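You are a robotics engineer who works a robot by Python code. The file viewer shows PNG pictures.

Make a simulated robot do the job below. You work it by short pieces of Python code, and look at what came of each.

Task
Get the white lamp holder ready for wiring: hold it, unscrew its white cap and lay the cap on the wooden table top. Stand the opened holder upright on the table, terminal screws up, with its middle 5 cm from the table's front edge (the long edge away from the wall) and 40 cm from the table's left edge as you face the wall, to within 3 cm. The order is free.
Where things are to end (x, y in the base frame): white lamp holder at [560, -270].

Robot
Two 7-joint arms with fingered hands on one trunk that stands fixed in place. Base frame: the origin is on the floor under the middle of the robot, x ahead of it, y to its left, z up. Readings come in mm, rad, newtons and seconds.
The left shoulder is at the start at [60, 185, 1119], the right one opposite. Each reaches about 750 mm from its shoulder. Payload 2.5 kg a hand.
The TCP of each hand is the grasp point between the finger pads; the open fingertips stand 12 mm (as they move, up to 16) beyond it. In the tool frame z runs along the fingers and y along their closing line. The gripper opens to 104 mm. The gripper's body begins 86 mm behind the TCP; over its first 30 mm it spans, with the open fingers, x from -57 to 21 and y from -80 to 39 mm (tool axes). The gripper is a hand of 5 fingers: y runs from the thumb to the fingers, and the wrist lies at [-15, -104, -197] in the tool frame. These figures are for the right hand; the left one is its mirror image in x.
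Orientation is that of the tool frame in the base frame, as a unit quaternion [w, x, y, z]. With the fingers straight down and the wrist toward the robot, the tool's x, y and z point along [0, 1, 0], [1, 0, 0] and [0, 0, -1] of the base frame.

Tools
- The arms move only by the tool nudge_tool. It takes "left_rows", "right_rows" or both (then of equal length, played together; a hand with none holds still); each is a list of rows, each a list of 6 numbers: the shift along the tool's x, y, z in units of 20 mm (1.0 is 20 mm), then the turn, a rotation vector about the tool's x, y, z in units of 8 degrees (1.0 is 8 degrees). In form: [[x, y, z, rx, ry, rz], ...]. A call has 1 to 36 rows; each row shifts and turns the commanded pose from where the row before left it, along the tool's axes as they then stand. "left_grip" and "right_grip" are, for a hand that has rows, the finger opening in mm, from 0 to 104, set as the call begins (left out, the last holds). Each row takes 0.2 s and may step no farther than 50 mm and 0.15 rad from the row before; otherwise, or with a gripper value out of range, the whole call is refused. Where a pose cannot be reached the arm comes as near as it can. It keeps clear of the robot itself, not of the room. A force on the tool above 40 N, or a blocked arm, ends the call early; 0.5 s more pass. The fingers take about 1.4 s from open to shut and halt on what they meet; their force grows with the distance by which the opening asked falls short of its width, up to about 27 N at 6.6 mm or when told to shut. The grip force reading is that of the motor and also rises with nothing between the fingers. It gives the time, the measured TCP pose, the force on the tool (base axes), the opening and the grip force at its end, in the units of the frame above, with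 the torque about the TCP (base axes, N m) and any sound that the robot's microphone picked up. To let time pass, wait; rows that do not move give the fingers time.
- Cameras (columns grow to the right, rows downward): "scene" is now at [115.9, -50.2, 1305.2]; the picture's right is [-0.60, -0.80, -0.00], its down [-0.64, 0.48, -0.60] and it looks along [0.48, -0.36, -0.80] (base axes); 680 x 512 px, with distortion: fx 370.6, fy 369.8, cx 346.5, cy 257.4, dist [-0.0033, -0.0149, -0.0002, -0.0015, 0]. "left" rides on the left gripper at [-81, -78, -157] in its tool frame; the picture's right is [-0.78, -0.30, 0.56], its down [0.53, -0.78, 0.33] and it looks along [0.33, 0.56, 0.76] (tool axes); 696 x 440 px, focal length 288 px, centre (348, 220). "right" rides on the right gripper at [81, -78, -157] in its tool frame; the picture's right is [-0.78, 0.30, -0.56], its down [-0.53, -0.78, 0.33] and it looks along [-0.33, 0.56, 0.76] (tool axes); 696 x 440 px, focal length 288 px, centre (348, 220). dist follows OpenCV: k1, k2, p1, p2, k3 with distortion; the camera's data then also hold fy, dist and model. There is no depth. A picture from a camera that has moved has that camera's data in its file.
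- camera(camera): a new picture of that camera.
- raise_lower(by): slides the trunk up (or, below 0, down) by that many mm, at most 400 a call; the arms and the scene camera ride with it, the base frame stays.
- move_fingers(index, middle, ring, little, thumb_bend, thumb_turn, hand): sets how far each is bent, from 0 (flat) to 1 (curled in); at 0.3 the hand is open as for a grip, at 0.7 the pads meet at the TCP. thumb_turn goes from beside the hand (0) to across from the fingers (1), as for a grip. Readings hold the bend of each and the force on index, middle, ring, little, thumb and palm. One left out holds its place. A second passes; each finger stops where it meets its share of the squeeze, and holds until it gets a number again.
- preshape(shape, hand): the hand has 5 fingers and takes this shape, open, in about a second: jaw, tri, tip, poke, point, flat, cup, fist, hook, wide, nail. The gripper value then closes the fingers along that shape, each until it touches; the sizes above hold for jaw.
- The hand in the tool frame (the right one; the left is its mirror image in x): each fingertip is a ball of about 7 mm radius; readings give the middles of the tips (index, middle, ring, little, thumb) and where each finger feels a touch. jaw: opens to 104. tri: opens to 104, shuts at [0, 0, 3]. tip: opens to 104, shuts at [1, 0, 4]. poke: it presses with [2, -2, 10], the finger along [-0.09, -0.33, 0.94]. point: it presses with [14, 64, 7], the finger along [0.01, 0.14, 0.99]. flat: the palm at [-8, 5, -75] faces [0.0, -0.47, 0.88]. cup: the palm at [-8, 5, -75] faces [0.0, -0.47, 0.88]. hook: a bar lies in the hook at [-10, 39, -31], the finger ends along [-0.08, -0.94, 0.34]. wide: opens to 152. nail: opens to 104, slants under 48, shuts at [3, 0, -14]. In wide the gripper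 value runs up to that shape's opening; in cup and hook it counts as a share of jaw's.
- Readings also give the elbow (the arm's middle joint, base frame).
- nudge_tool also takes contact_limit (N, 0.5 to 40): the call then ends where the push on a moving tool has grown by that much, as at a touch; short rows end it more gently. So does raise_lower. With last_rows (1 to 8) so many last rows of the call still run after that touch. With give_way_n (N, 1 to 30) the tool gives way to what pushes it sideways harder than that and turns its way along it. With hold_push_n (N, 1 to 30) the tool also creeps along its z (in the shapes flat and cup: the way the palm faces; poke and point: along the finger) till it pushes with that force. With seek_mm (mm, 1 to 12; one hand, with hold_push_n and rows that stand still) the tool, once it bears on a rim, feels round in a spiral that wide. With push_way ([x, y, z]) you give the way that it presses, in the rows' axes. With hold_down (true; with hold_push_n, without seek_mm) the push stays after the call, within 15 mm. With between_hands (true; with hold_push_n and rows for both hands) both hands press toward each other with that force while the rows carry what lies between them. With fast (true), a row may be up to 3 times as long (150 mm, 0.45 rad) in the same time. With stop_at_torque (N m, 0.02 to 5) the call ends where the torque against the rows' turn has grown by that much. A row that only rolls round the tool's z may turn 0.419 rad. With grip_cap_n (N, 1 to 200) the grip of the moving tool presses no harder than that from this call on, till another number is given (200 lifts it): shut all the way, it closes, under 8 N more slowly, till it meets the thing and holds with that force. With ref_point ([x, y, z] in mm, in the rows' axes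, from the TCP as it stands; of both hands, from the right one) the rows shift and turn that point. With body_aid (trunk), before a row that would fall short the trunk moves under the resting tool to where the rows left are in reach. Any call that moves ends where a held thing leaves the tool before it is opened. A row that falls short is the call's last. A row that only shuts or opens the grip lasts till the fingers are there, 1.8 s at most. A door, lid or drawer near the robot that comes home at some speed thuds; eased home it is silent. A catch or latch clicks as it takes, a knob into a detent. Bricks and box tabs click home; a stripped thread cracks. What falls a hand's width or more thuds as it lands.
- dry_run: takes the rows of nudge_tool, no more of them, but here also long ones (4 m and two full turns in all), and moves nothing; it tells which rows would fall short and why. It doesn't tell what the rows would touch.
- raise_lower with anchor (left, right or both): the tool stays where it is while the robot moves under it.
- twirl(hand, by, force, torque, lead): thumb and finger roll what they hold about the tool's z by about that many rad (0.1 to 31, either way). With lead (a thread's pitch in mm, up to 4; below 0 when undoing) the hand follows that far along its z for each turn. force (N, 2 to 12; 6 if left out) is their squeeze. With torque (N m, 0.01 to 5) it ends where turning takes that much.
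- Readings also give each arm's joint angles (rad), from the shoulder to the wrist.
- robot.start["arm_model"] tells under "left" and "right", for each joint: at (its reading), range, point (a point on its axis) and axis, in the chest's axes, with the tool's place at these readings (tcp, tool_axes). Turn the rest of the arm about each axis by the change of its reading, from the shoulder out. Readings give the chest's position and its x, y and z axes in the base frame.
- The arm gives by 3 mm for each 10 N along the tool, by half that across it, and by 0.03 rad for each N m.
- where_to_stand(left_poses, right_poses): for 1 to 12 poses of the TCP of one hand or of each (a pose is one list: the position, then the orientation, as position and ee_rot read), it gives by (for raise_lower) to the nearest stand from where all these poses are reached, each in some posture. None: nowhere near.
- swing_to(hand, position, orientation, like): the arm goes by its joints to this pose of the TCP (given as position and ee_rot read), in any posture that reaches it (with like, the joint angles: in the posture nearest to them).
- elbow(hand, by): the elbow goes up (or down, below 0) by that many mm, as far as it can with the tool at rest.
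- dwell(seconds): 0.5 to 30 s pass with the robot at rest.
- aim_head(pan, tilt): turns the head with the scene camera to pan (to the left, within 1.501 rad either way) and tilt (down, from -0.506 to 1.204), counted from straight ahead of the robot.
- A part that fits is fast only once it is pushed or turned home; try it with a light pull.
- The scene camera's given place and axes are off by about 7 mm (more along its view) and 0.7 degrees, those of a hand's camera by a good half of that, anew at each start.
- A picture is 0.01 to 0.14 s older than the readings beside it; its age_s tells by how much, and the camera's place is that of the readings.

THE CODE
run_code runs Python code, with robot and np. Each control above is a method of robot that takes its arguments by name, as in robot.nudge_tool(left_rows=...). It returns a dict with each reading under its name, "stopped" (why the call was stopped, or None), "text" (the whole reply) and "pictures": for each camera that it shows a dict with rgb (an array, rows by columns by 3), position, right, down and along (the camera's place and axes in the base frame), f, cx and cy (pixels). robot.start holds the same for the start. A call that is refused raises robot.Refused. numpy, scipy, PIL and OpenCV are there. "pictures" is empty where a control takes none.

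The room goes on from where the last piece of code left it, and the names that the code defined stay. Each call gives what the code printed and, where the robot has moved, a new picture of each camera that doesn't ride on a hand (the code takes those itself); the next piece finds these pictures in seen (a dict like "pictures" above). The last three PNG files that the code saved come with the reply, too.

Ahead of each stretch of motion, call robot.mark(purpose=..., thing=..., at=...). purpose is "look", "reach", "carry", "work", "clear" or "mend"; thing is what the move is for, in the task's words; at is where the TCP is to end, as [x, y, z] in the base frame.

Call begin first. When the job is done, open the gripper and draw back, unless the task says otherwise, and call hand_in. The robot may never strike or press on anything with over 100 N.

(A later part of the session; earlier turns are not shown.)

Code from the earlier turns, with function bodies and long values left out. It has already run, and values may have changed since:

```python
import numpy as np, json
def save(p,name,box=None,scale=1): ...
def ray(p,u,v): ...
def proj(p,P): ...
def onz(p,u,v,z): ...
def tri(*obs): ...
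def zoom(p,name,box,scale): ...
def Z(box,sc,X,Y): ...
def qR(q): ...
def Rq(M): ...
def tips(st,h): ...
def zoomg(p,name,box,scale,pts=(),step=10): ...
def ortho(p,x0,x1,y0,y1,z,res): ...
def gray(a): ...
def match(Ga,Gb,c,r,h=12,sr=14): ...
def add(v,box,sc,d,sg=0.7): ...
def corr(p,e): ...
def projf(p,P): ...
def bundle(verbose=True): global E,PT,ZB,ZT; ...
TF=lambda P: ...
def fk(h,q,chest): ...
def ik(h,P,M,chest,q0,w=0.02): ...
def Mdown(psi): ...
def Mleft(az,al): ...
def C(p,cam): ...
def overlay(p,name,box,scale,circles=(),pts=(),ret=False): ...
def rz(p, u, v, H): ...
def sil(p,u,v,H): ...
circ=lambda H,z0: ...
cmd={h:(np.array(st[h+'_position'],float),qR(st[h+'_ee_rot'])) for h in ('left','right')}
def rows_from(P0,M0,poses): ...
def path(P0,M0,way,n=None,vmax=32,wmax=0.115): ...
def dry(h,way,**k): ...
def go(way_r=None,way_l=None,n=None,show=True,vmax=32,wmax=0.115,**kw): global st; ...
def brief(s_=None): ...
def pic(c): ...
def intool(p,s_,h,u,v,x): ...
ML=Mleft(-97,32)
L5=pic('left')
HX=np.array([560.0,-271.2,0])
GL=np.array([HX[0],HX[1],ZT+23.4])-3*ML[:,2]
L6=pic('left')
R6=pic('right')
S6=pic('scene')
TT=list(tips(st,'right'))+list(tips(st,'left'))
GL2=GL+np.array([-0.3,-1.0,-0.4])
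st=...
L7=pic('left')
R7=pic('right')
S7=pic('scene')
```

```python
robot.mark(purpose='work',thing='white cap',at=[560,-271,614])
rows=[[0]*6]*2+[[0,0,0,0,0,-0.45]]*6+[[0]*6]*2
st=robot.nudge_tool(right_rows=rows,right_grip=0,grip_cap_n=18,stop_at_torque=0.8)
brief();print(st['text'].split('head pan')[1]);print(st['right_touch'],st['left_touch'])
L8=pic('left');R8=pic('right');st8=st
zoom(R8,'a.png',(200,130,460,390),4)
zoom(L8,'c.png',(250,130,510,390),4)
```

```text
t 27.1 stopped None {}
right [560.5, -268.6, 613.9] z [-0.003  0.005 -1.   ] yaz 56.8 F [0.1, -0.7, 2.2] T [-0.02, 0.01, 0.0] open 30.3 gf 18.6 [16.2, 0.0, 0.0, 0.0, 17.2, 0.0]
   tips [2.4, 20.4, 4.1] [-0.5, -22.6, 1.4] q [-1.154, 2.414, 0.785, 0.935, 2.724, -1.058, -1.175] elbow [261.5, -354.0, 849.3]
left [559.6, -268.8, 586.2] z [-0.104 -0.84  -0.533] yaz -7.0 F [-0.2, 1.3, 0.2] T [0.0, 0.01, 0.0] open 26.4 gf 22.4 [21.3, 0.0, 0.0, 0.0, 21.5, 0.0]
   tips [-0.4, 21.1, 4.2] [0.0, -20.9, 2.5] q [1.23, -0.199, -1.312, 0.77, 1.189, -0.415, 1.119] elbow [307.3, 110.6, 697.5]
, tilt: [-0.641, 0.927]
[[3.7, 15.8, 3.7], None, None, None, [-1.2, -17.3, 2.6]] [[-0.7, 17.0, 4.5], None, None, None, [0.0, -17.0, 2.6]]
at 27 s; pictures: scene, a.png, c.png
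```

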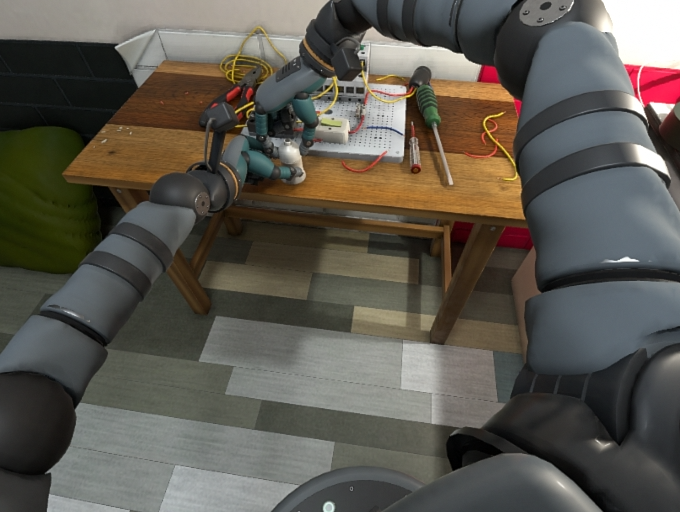

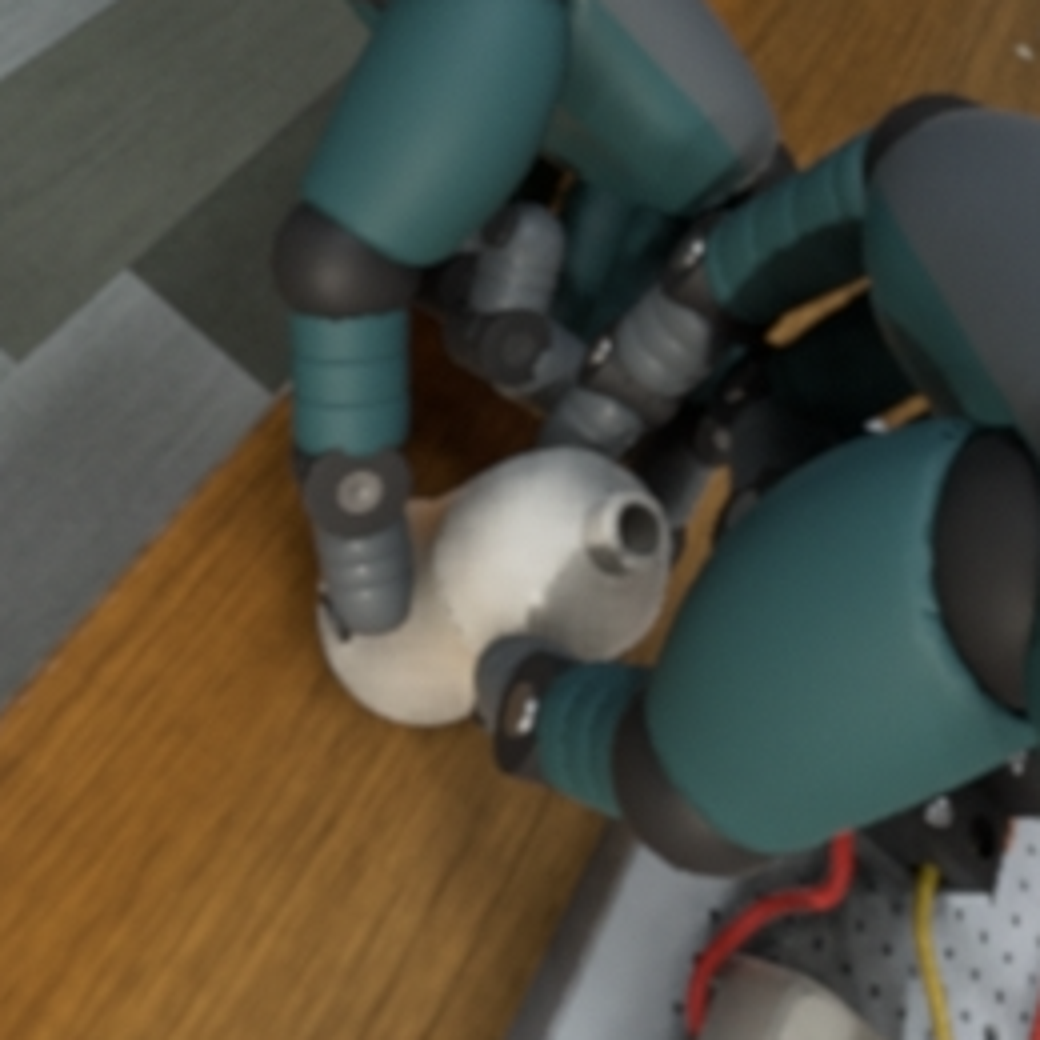

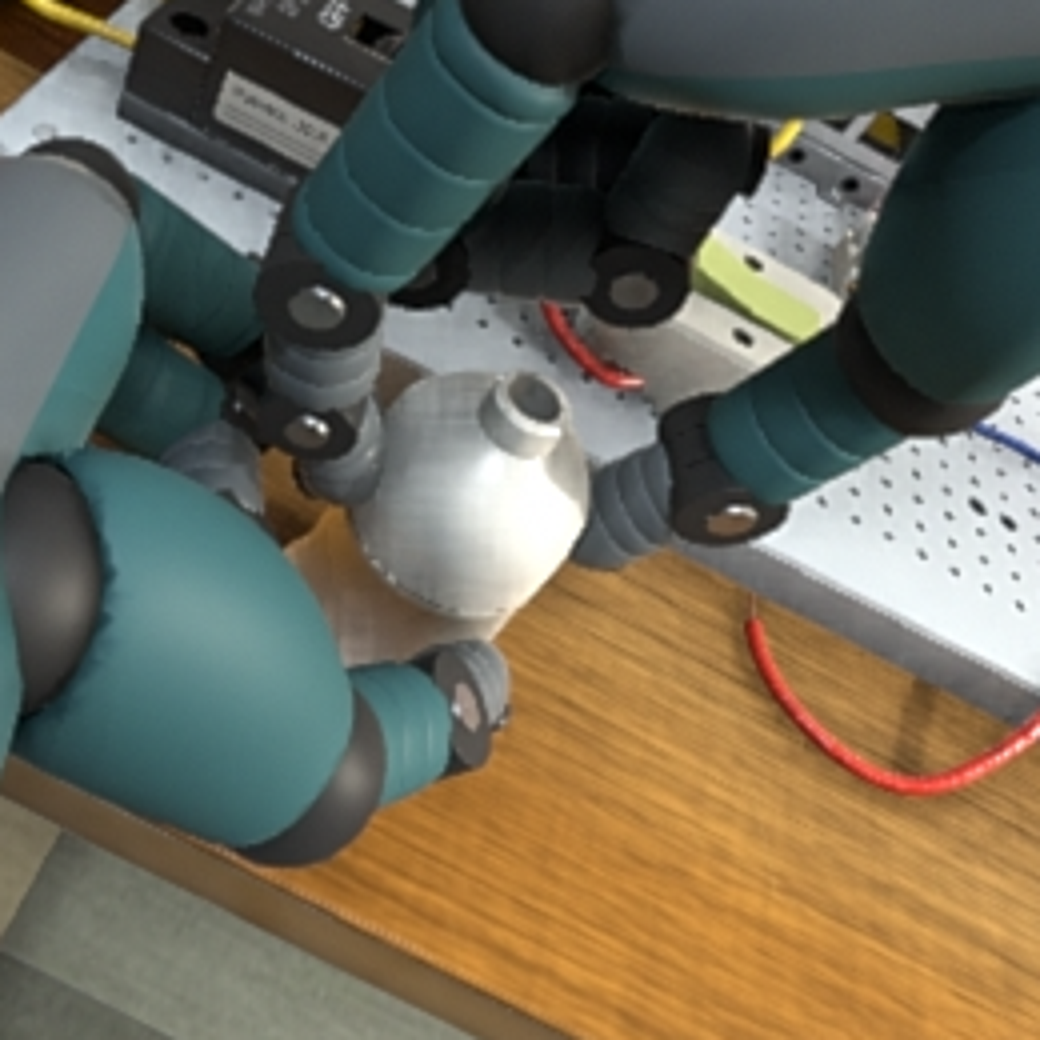

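```python
robot.mark(purpose='work',thing='white cap',at=[560,-270,618])
st=robot.twirl(hand='right',by=-6.3,force=6,lead=-2.0)
brief();print(st['text'].split('right_elbow')[1]);print(st.get('right_touch'),st.get('left_touch'))
L9=pic('left');R9=pic('right');S9=pic('scene');st9=st
zoom(R9,'a.png',(200,130,460,390),4)
zoom(S9,'b.png',(200,100,340,210),9)
zoom(L9,'c.png',(250,130,510,390),4)
```

```text
t 29.6 stopped the wrist has no room to roll {}
right [559.3, -268.9, 614.4] z [-0.004  0.001 -1.   ] yaz 56.6 F [-0.4, 0.5, 1.9] T [-0.01, 0.02, 0.01] open 30.2 gf 6.2 [5.9, 0.0, 0.1, 0.0, 6.2, 0.0]
   tips [-0.7, 20.1, 3.5] [-0.9, -22.8, 3.2] q [-1.15, 2.412, 0.784, 0.942, 2.721, -1.054, -1.169] elbow [257.3, -352.1, 850.5]
left [559.4, -268.9, 586.1] z [-0.106 -0.84  -0.532] yaz -7.2 F [-0.2, -0.6, -0.3] T [-0.04, -0.03, -0.02] open 26.4 gf 21.8 [21.8, 0.1, 0.0, 0.0, 21.2, 0.0]
   tips [-0.4, 21.1, 4.2] [0.0, -20.9, 2.5] q [1.23, -0.199, -1.312, 0.768, 1.19, -0.415, 1.117] elbow [307.3, 110.6, 697.5]
: [257.3, -352.1, 850.5]
trunk travel left (down, up): [-334.0, 516.0]
chest position: [3.5, -1.7, 779.1]
chest axes: [[1.0, 0.0, -0.0045], [0.0, 1.0, 0.0021], [0.0045, -0.0021, 1.0]]
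head pan, tilt: [-0.641, 0.927]
fingers rolled: 0.0
strokes: 0
stopped: the wrist has no room to roll
[[0.5, 16.4, 3.8], None, None, None, [-1.4, -18.7, 3.1]] [[-0.3, 17.6, 3.8], None, None, None, [0.3, -16.9, 2.6]]
at 30 s; pictures: scene, a.png, b.png, c.png
```

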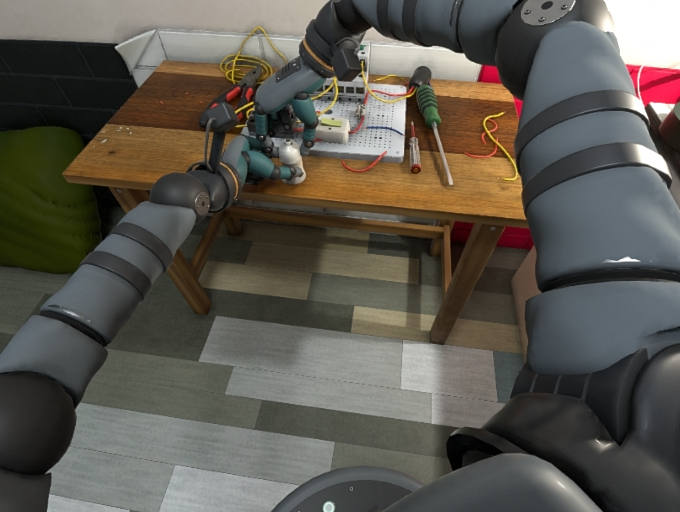

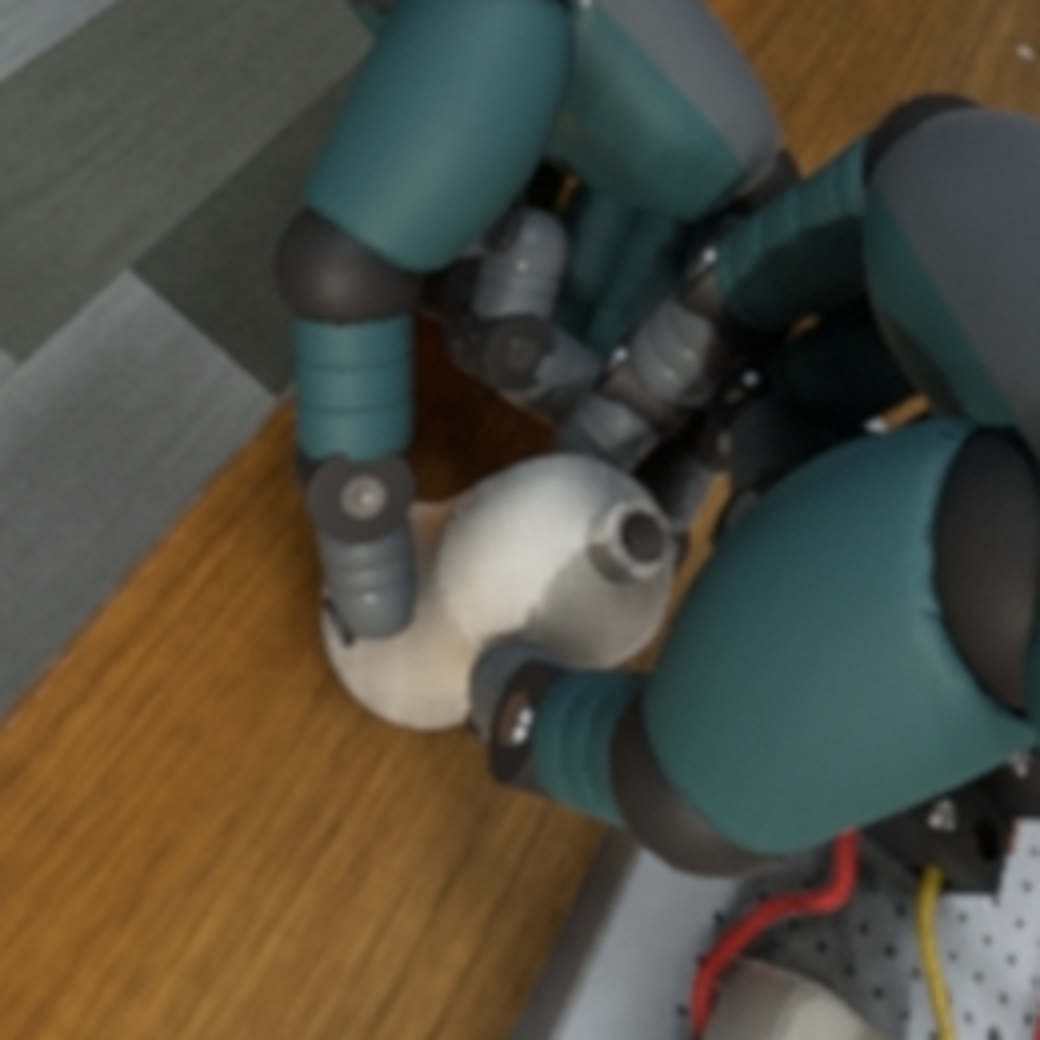

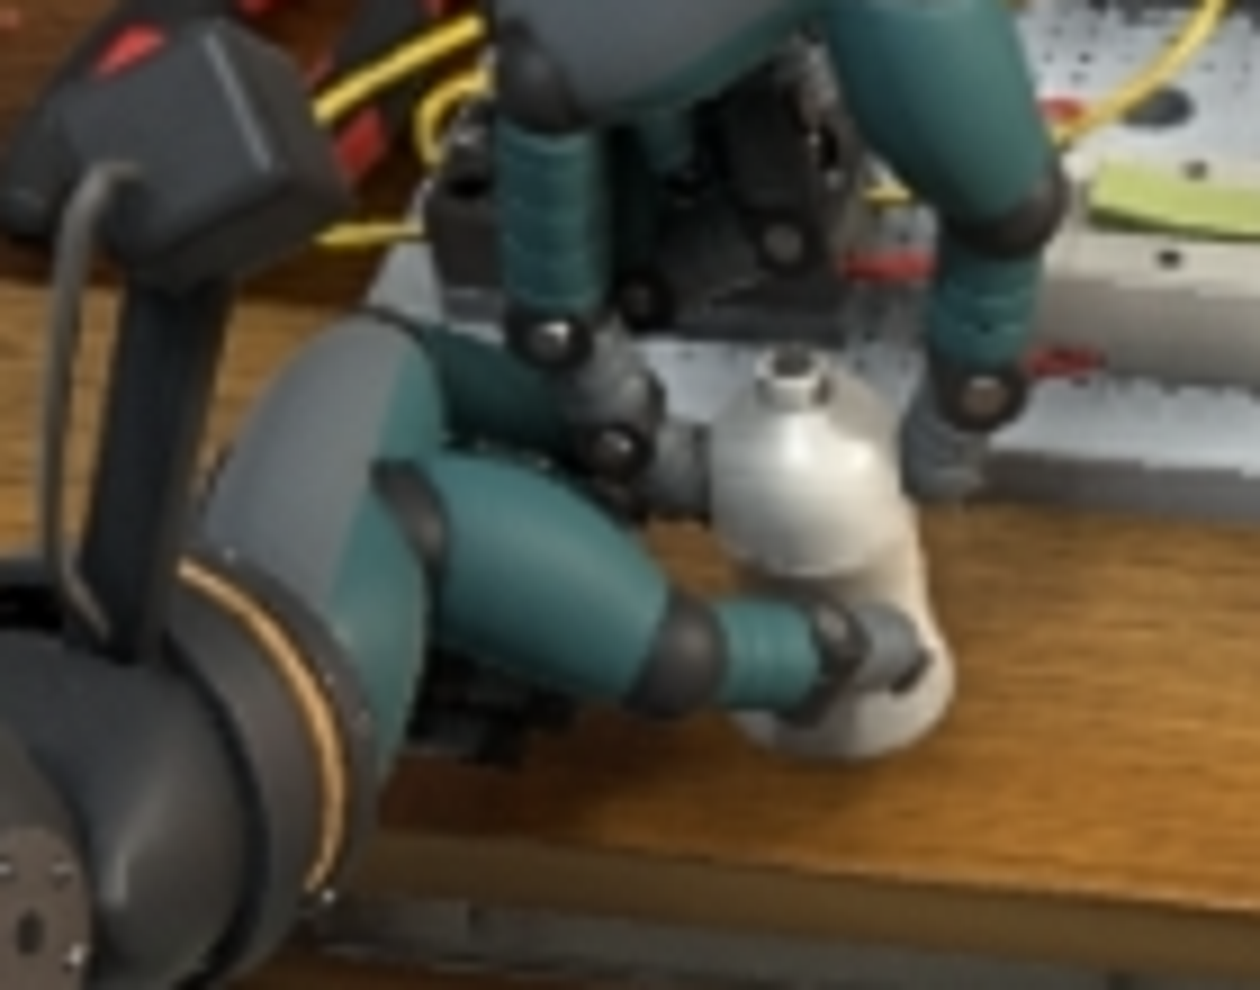

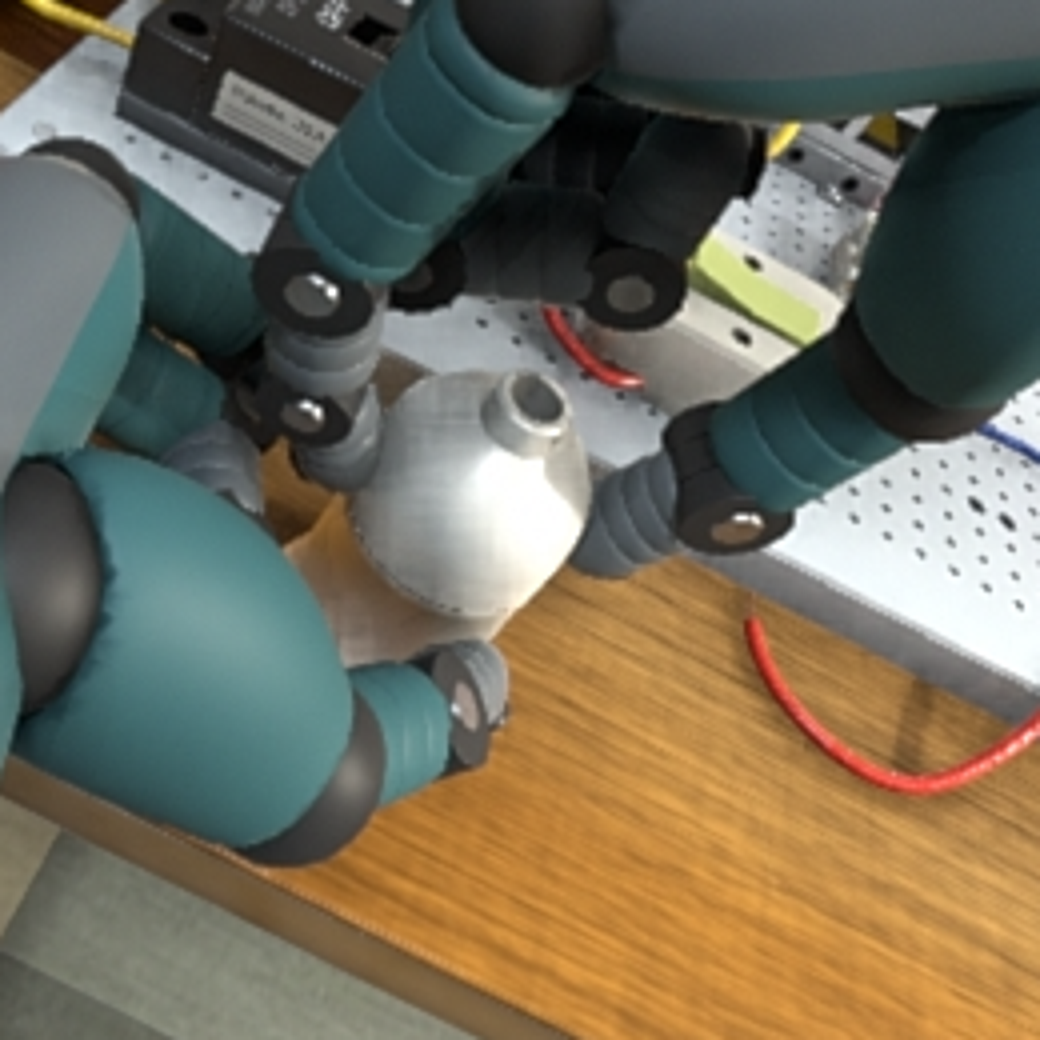

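```python
def camframe(h):
    sx=1 if h=='right' else -1
    pos=np.array([81*sx,-78,-157.]);al=np.array([-0.33*sx,0.56,0.76]);ri=np.array([-0.78,0.30*sx,-0.56*sx]);al/=np.linalg.norm(al);ri-=al*(ri@al);ri/=np.linalg.norm(ri)
    return pos,np.stack([ri,np.cross(al,ri),al],1)
def boxpts(h,P,M,half=(15,15),back=(-26,0),n=2):
    pos,A=camframe(h)
    g=np.array([[a,b,c] for a in np.linspace(-half[0],half[0],n) for b in np.linspace(-half[1],half[1],n) for c in np.linspace(*back,n)])
    return P+(pos+g@A.T)@M.T
PL,MLm=np.array(st['left_position']),qR(st['left_ee_rot']);PR,MRm=np.array(st['right_position']),qR(st['right_ee_rot'])
overlay(C(S9,'scene'),'a.png',(170,0,400,230),5.5,[],list(boxpts('left',PL,MLm))+list(boxpts('right',PR,MRm)))
for p in (57,58,59,60,61,62):
    print(p,robot.dry_run(right_rows=[[0,0,0,0,0,-(p-56.6)/8]])['text'].split('\n')[0][:150])
for p in (30,25,20,15,10,5,0,-10):
    k=6;print(p,robot.dry_run(right_rows=[[0,0,0,0,0,-(p-56.6)/8/k]]*k)['text'].split('\n')[0][:170])
```

```text
57 every row is in reach
58 every row is in reach
59 every row is in reach
60 every row is in reach
61 every row is in reach
62 every row is in reach
30 every row is in reach
25 every row is in reach
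20 every row is in reach
15 every row is in reach
10 every row is in reach
5 every row is in reach
0 every row is in reach
-10 every row is in reach
at 30 s; pictures: scene, a.png
```

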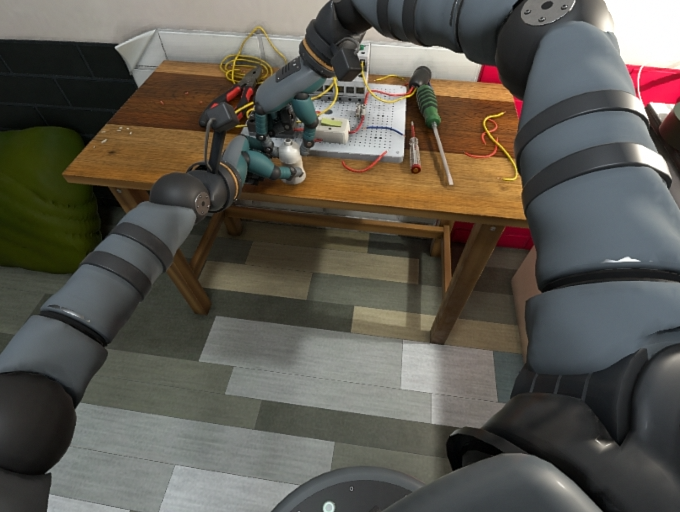

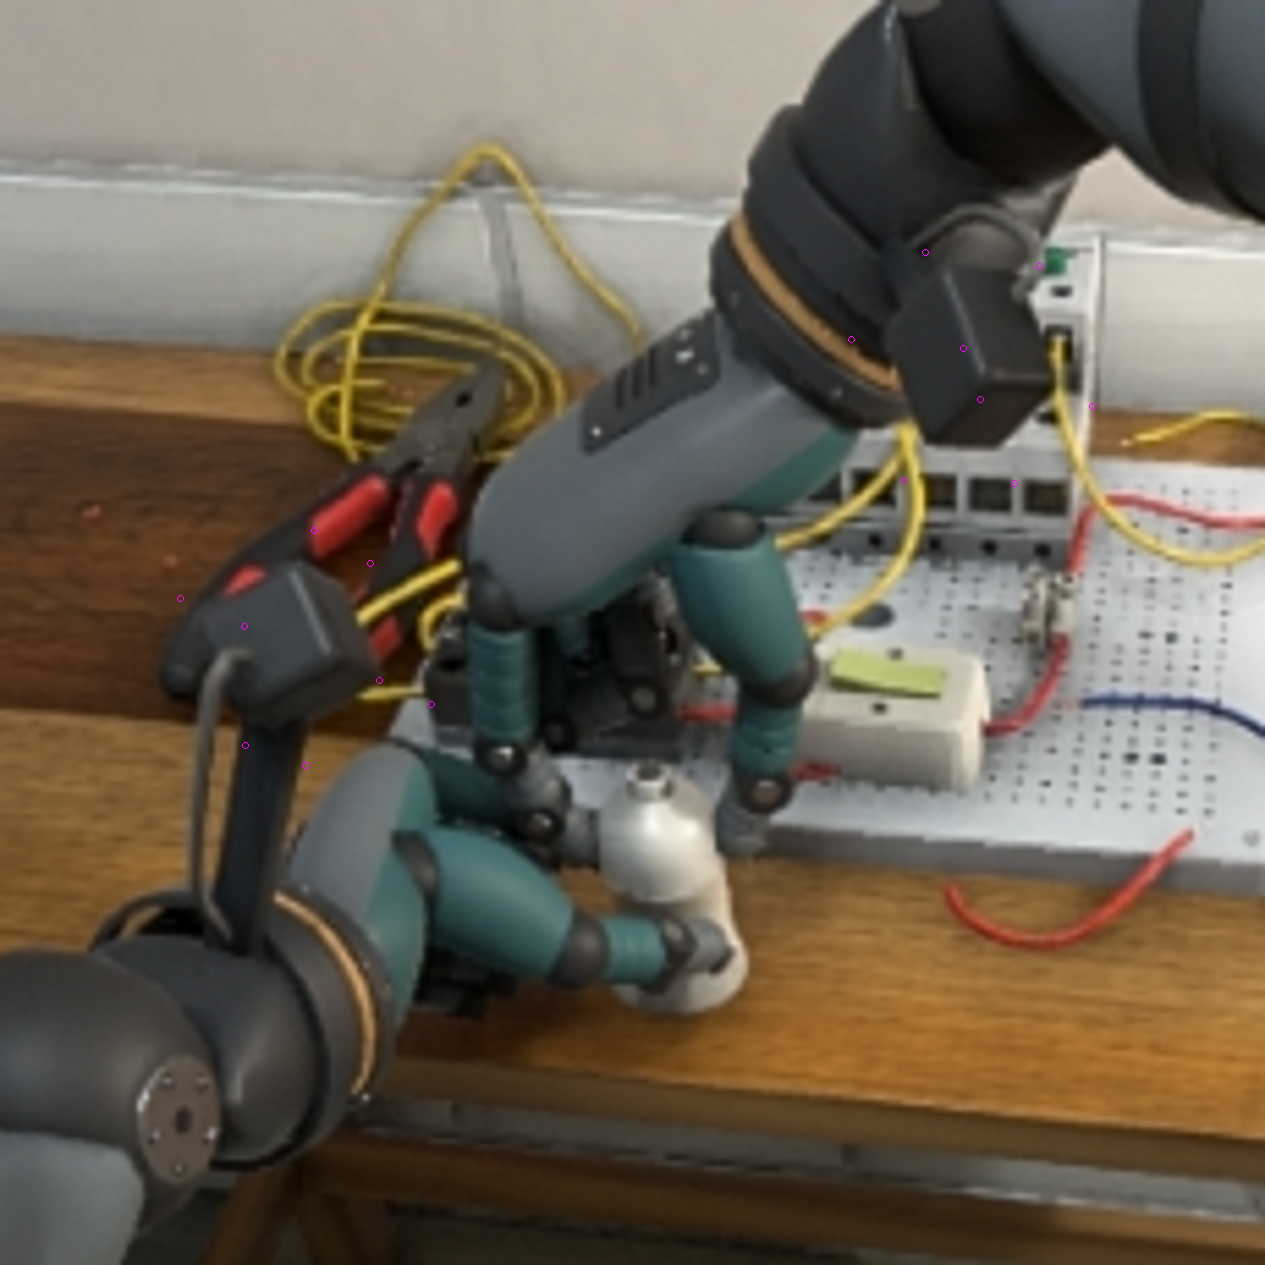

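```python
from scipy.spatial.distance import cdist
def seg(a,b,r,n=8): return [(np.array(a,float)+(np.array(b,float)-a)*t,r) for t in np.linspace(0,1,n)]
def handpts(h,P,M,op=0):
    sx=np.array([1 if h=='right' else -1,1,1])
    pos,A=camframe('right')
    parts={}
    parts['index']=seg([0.5,21+op,4],[3,31+op*.8,-11],8)+seg([3,31+op*.8,-11],[5,38+op*.5,-34],9)+seg([5,38+op*.5,-34],[6,29,-79],9.5)
    parts['thumb']=seg([0,-22-op,2],[0,-31-op*.8,-17.5],8.5)+seg([0,-31-op*.8,-17.5],[-2,-40-op*.4,-48],10)+seg([-2,-40-op*.4,-48],[-3,-25,-92],16)
    parts['mid']=seg([-10,3,-33],[-11,29,-30],9)+seg([-11,29,-30],[-11,29,-79],9)
    parts['palm']=seg([4,25,-82],[0,-45,-135],17)+seg([-14,-60,-137],[-15,-104,-197],38)
    parts['rod']=seg([20,-75,-157],pos-A[:,2]*12,7)+seg(pos-A[:,2]*24,pos-A[:,2]*32+[-15,0,0],3,4)+seg(pos-A[:,2]*32+[-15,0,0],[20,-85,-175],3)
    out={k:(P+(np.array([p for p,r in v])*sx)@M.T,np.array([r for p,r in v])) for k,v in parts.items()}
    b=boxpts(h,P,M,(11.5,11.5),(-22,-2),5);out['cam']=(b,np.zeros(len(b)))
    return out
def gaps(PR,MR,PL,ML_,op=0,k=3):
    a=handpts('right',PR,MR,op);b=handpts('left',PL,ML_);o=[]
    for i,(p,r) in a.items():
        for j,(q,s_) in b.items(): o.append((round(float((cdist(p,q)-r[:,None]-s_[None]).min()),1),i,j))
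    return sorted(o)[:k]
for p in (57,45,35,30,25,20,15,10,5,0,-10): print(p,gaps(PR,Mdown(p),PL,MLm,0),gaps(PR,Mdown(p),PL,MLm,5,1))
overlay(C(S9,'scene'),'a.png',(170,0,400,230),5.5,[],list(boxpts('left',PL,MLm,(11.5,11.5),(-22,-2)))+list(boxpts('right',PR,MRm,(11.5,11.5),(-22,-2)))+[p for h,P,M in(('left',PL,MLm),('right',PR,MRm)) for k in ('rod','index','thumb') for p in handpts(h,P,M)[k][0]])
```

```text
57 [(3.9, 'index', 'mid'), (9.1, 'index', 'index'), (10.4, 'index', 'palm')] [(1.3, 'index', 'mid')]
45 [(5.3, 'index', 'index'), (5.5, 'index', 'mid'), (11.5, 'index', 'palm')] [(2.1, 'index', 'index')]
35 [(3.9, 'index', 'index'), (7.3, 'index', 'mid'), (13.8, 'thumb', 'thumb')] [(0.4, 'index', 'index')]
30 [(3.4, 'index', 'index'), (8.3, 'index', 'mid'), (12.9, 'thumb', 'thumb')] [(-0.1, 'index', 'index')]
25 [(2.7, 'index', 'index'), (9.4, 'index', 'mid'), (12.0, 'thumb', 'thumb')] [(-1.1, 'index', 'index')]
20 [(2.1, 'index', 'index'), (10.7, 'index', 'mid'), (11.1, 'thumb', 'thumb')] [(-1.6, 'index', 'index')]
15 [(1.9, 'index', 'index'), (10.2, 'thumb', 'thumb'), (12.0, 'index', 'mid')] [(-1.8, 'index', 'index')]
10 [(1.9, 'index', 'index'), (9.2, 'thumb', 'thumb'), (13.4, 'index', 'mid')] [(-1.6, 'index', 'index')]
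5 [(2.0, 'index', 'index'), (8.4, 'thumb', 'thumb'), (14.6, 'cam', 'cam')] [(-1.1, 'index', 'index')]
0 [(2.4, 'index', 'index'), (6.6, 'cam', 'cam'), (7.4, 'thumb', 'thumb')] [(-0.3, 'index', 'index')]
-10 [(2.7, 'cam', 'cam'), (3.6, 'index', 'index'), (5.1, 'thumb', 'thumb')] [(1.8, 'index', 'index')]
at 30 s; pictures: a.png
```

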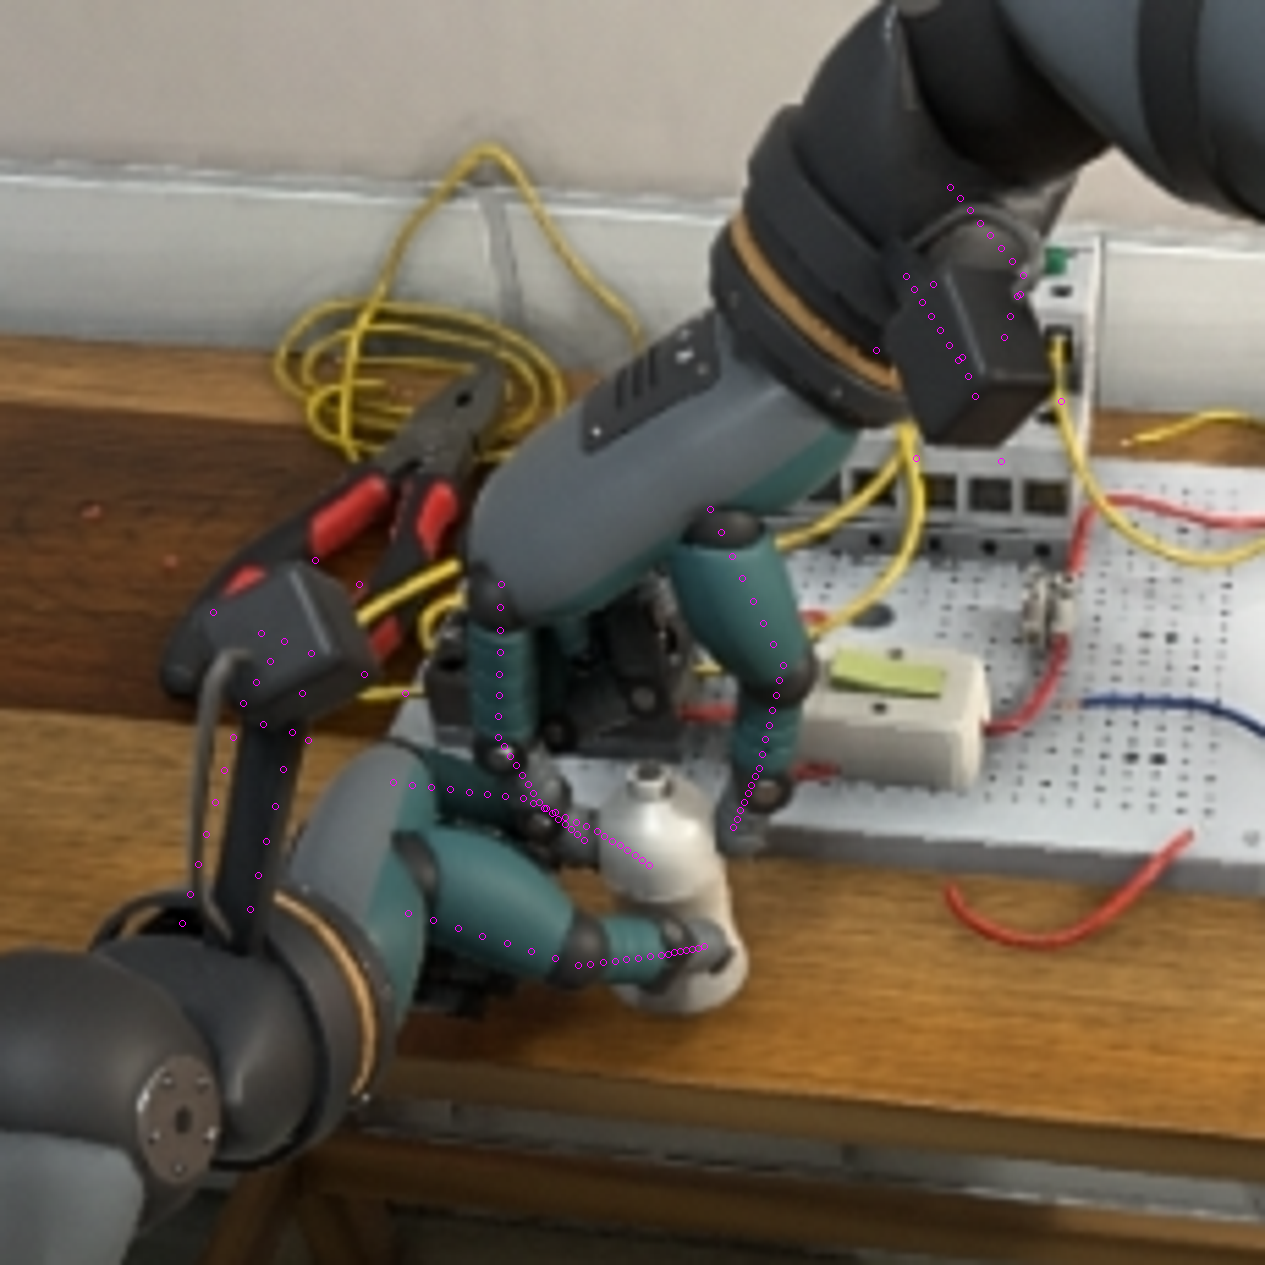

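```python
def yaz(s_): M=qR(s_['right_ee_rot']);return np.degrees(np.arctan2(M[1,1],M[0,1]))
def short(tag):
    print(tag,'t',st['clock'],st['stopped'],'P',st['right_position'],'psi',round(yaz(st),1),'F',st['right_contact_force'],st.get('right_mean force'),'T',st['right_wrist_torque'],'op',st['right_opening'],st['right_finger forces'],'tips',st['right_fingertips'][0],st['right_fingertips'][4])
    print('     L',st['left_position'],st['left_contact_force'],st.get('left_mean force'),st['left_finger forces'],st['left_opening'],[l for l in st['text'].split('\n') if 'sound' in l or 'heard' in l])
def back(dpsi,dz_end,dxy=(0,0)):
    # open, rise a little, turn back, sink to the next grip height (dz_end: net rise in mm)
    global st
    up=np.array([0,3,1.5,0,0,0,0.]);up[-2:]=(dz_end-4.5)/2
    rows=[[0,0,0,0,0,0]]+[[0,0,-u/20,0,0,dpsi/6/8] for u in up[1:]]
    rows[-1][0]+=dxy[0]/20;rows[-1][1]+=dxy[1]/20
    st=robot.nudge_tool(right_rows=[[float(x) for x in r] for r in rows],right_grip=41);short('back')
def turn(dpsi,pull):
    global st
    st=robot.nudge_tool(right_rows=[[0]*6],right_grip=0,grip_cap_n=9);short('grip')
    up=[0,0,0,pull/4,pull/4,pull/2]
    rows=[[0,0,-u/20,0,0,-dpsi/6/8] for u in up]+[[0]*6]*2
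    st=robot.nudge_tool(right_rows=[[float(x) for x in r] for r in rows]);short('turn')
robot.mark(purpose='work',thing='white cap',at=[559,-270,617])
back(46.6,1.2)
La=pic('left');Sa=pic('scene')
zoom(Sa,'a.png',(170,60,340,210),7);zoom(La,'b.png',(250,130,510,390),4)
```

```text
back t 32.3 None P [560.2, -269.3, 614.7] psi 10.1 F [-0.2, -0.9, 0.0] None T [0.0, -0.01, -0.02] op 41.8 [0.1, 0.0, 0.0, 0.0, 0.0, 0.0] tips [-0.6, 27.0, 4.6] [-0.2, -28.0, 3.0]
     L [559.4, -269.1, 586.0] [-0.1, -0.8, 0.1] None [21.6, 0.0, 0.0, 0.0, 21.3, 0.0] 26.4 []
at 32 s; pictures: scene, a.png, b.png
```

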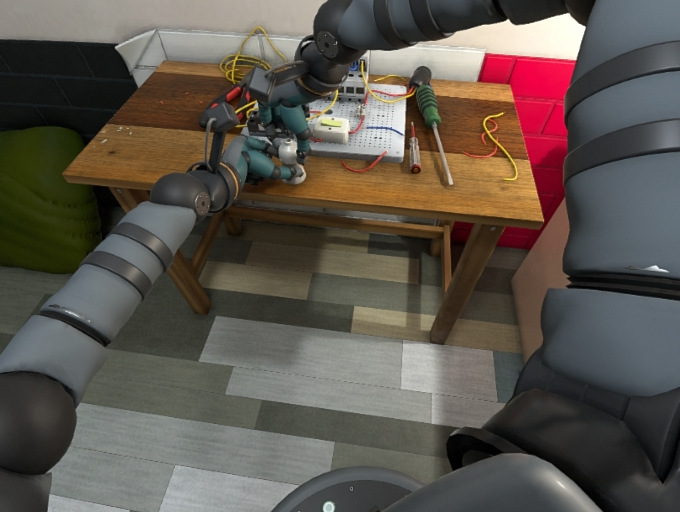

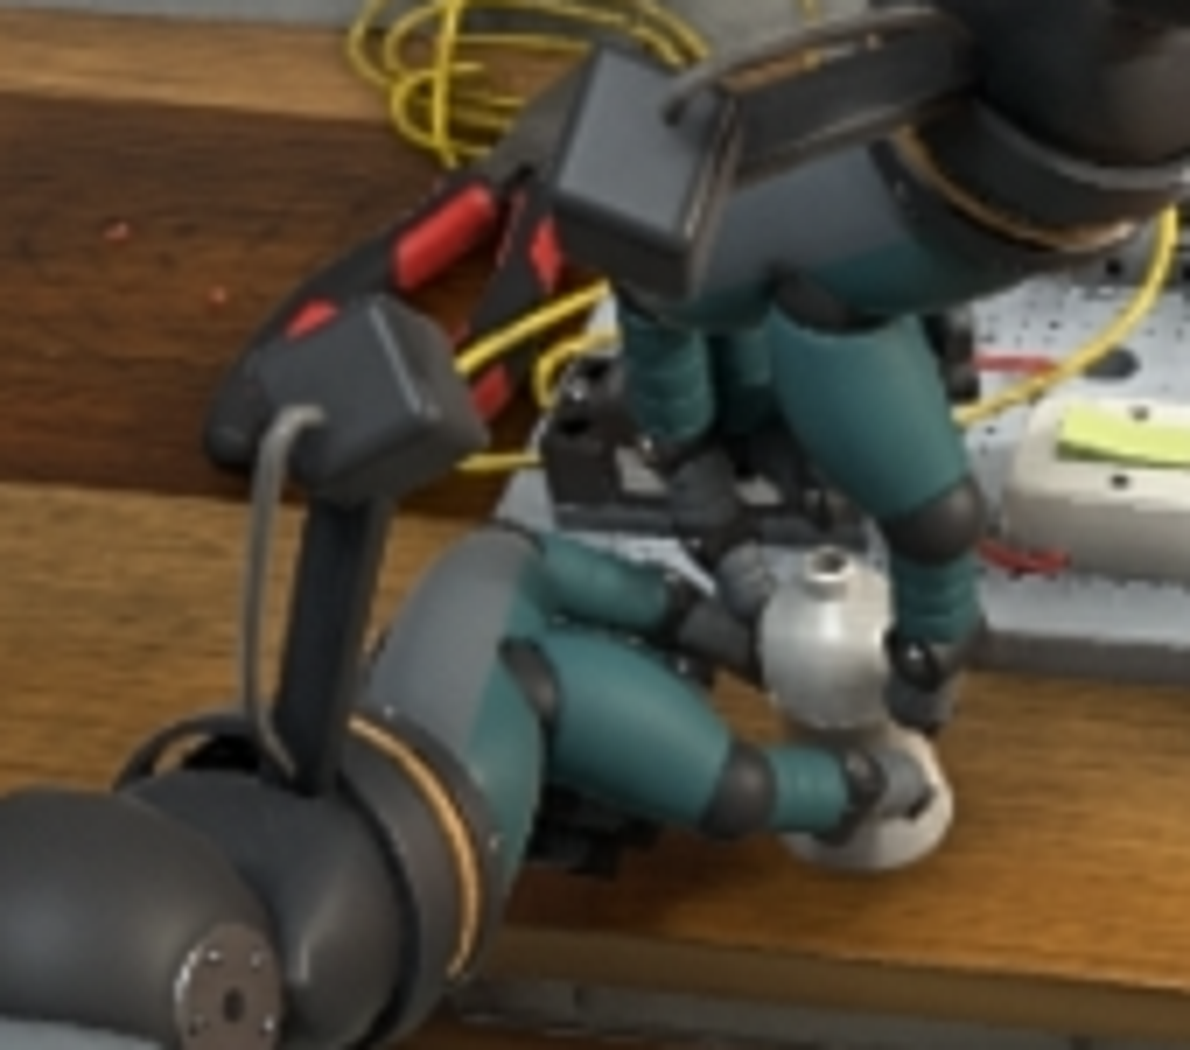

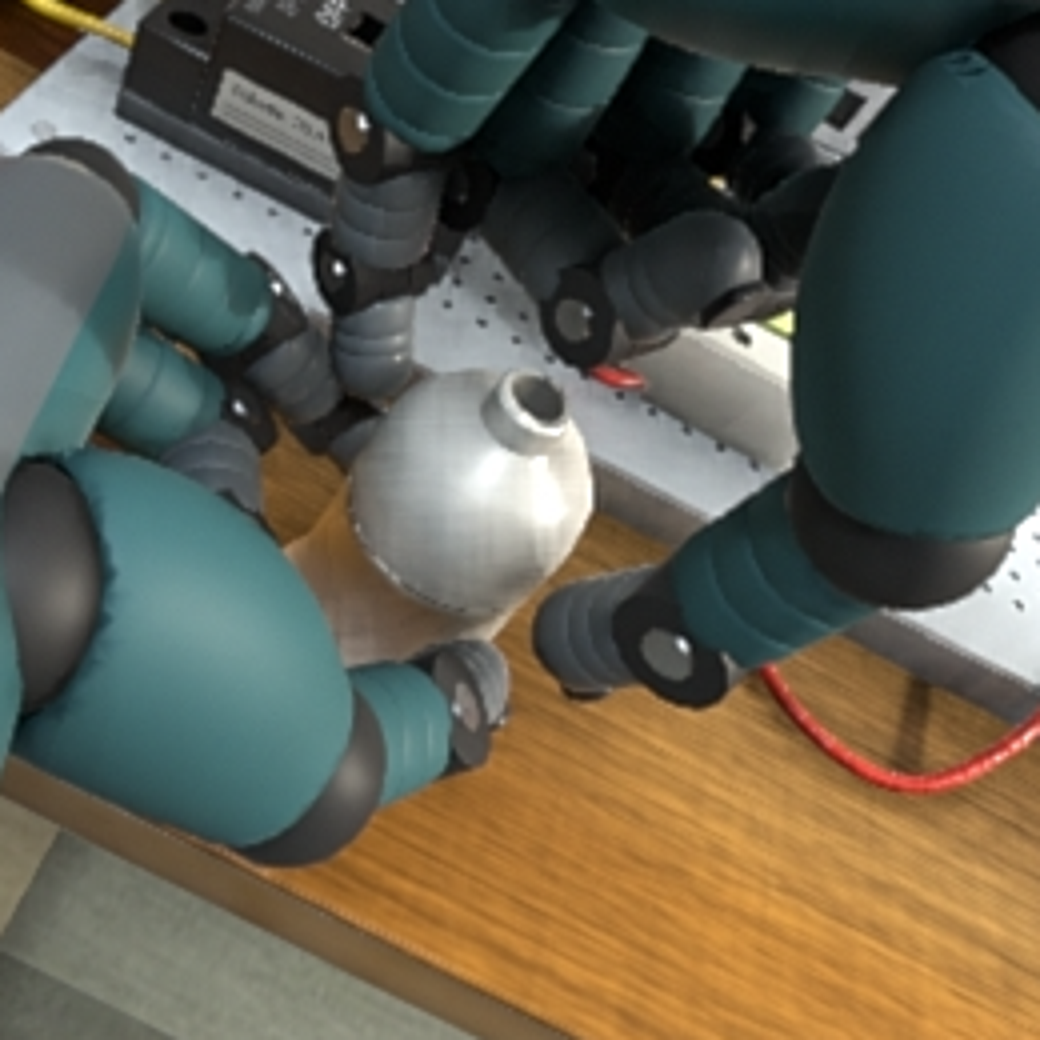

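```python
turn(47,2.5)
Lb=pic('left');Rb=pic('right')
zoom(Lb,'a.png',(250,130,510,390),4);zoom(Rb,'b.png',(200,130,460,390),4)
```

```text
grip t 33.4 None P [560.2, -269.4, 614.7] psi 10.1 F [-0.6, -0.4, 0.3] [0.27, 0.03, 0.14] T [0.02, 0.02, 0.03] op 31.8 [5.7, 0.1, 0.0, 0.0, 5.6, 0.1] tips [1.2, 22.2, 3.5] [-0.4, -22.7, 3.8]
     L [559.4, -269.1, 586.1] [0.0, 0.2, 0.4] [-0.08, -0.17, -0.27] [21.6, 0.1, 0.0, 0.0, 21.4, 0.0] 26.4 []
turn t 35.2 None P [560.1, -268.6, 615.5] psi 56.8 F [-0.2, -1.0, -2.0] [-0.19, -1.19, -1.25] T [0.03, 0.01, -0.05] op 31.5 [6.7, 0.0, 0.0, 0.1, 7.5, 0.1] tips [-0.5, 20.9, 4.3] [0.1, -22.1, 1.8]
     L [560.0, -269.9, 588.2] [1.1, 1.9, 1.3] [-0.11, 0.98, 1.81] [21.8, 0.0, 0.0, 0.0, 21.2, 0.0] 26.4 []
at 35 s; pictures: scene, a.png, b.png
```

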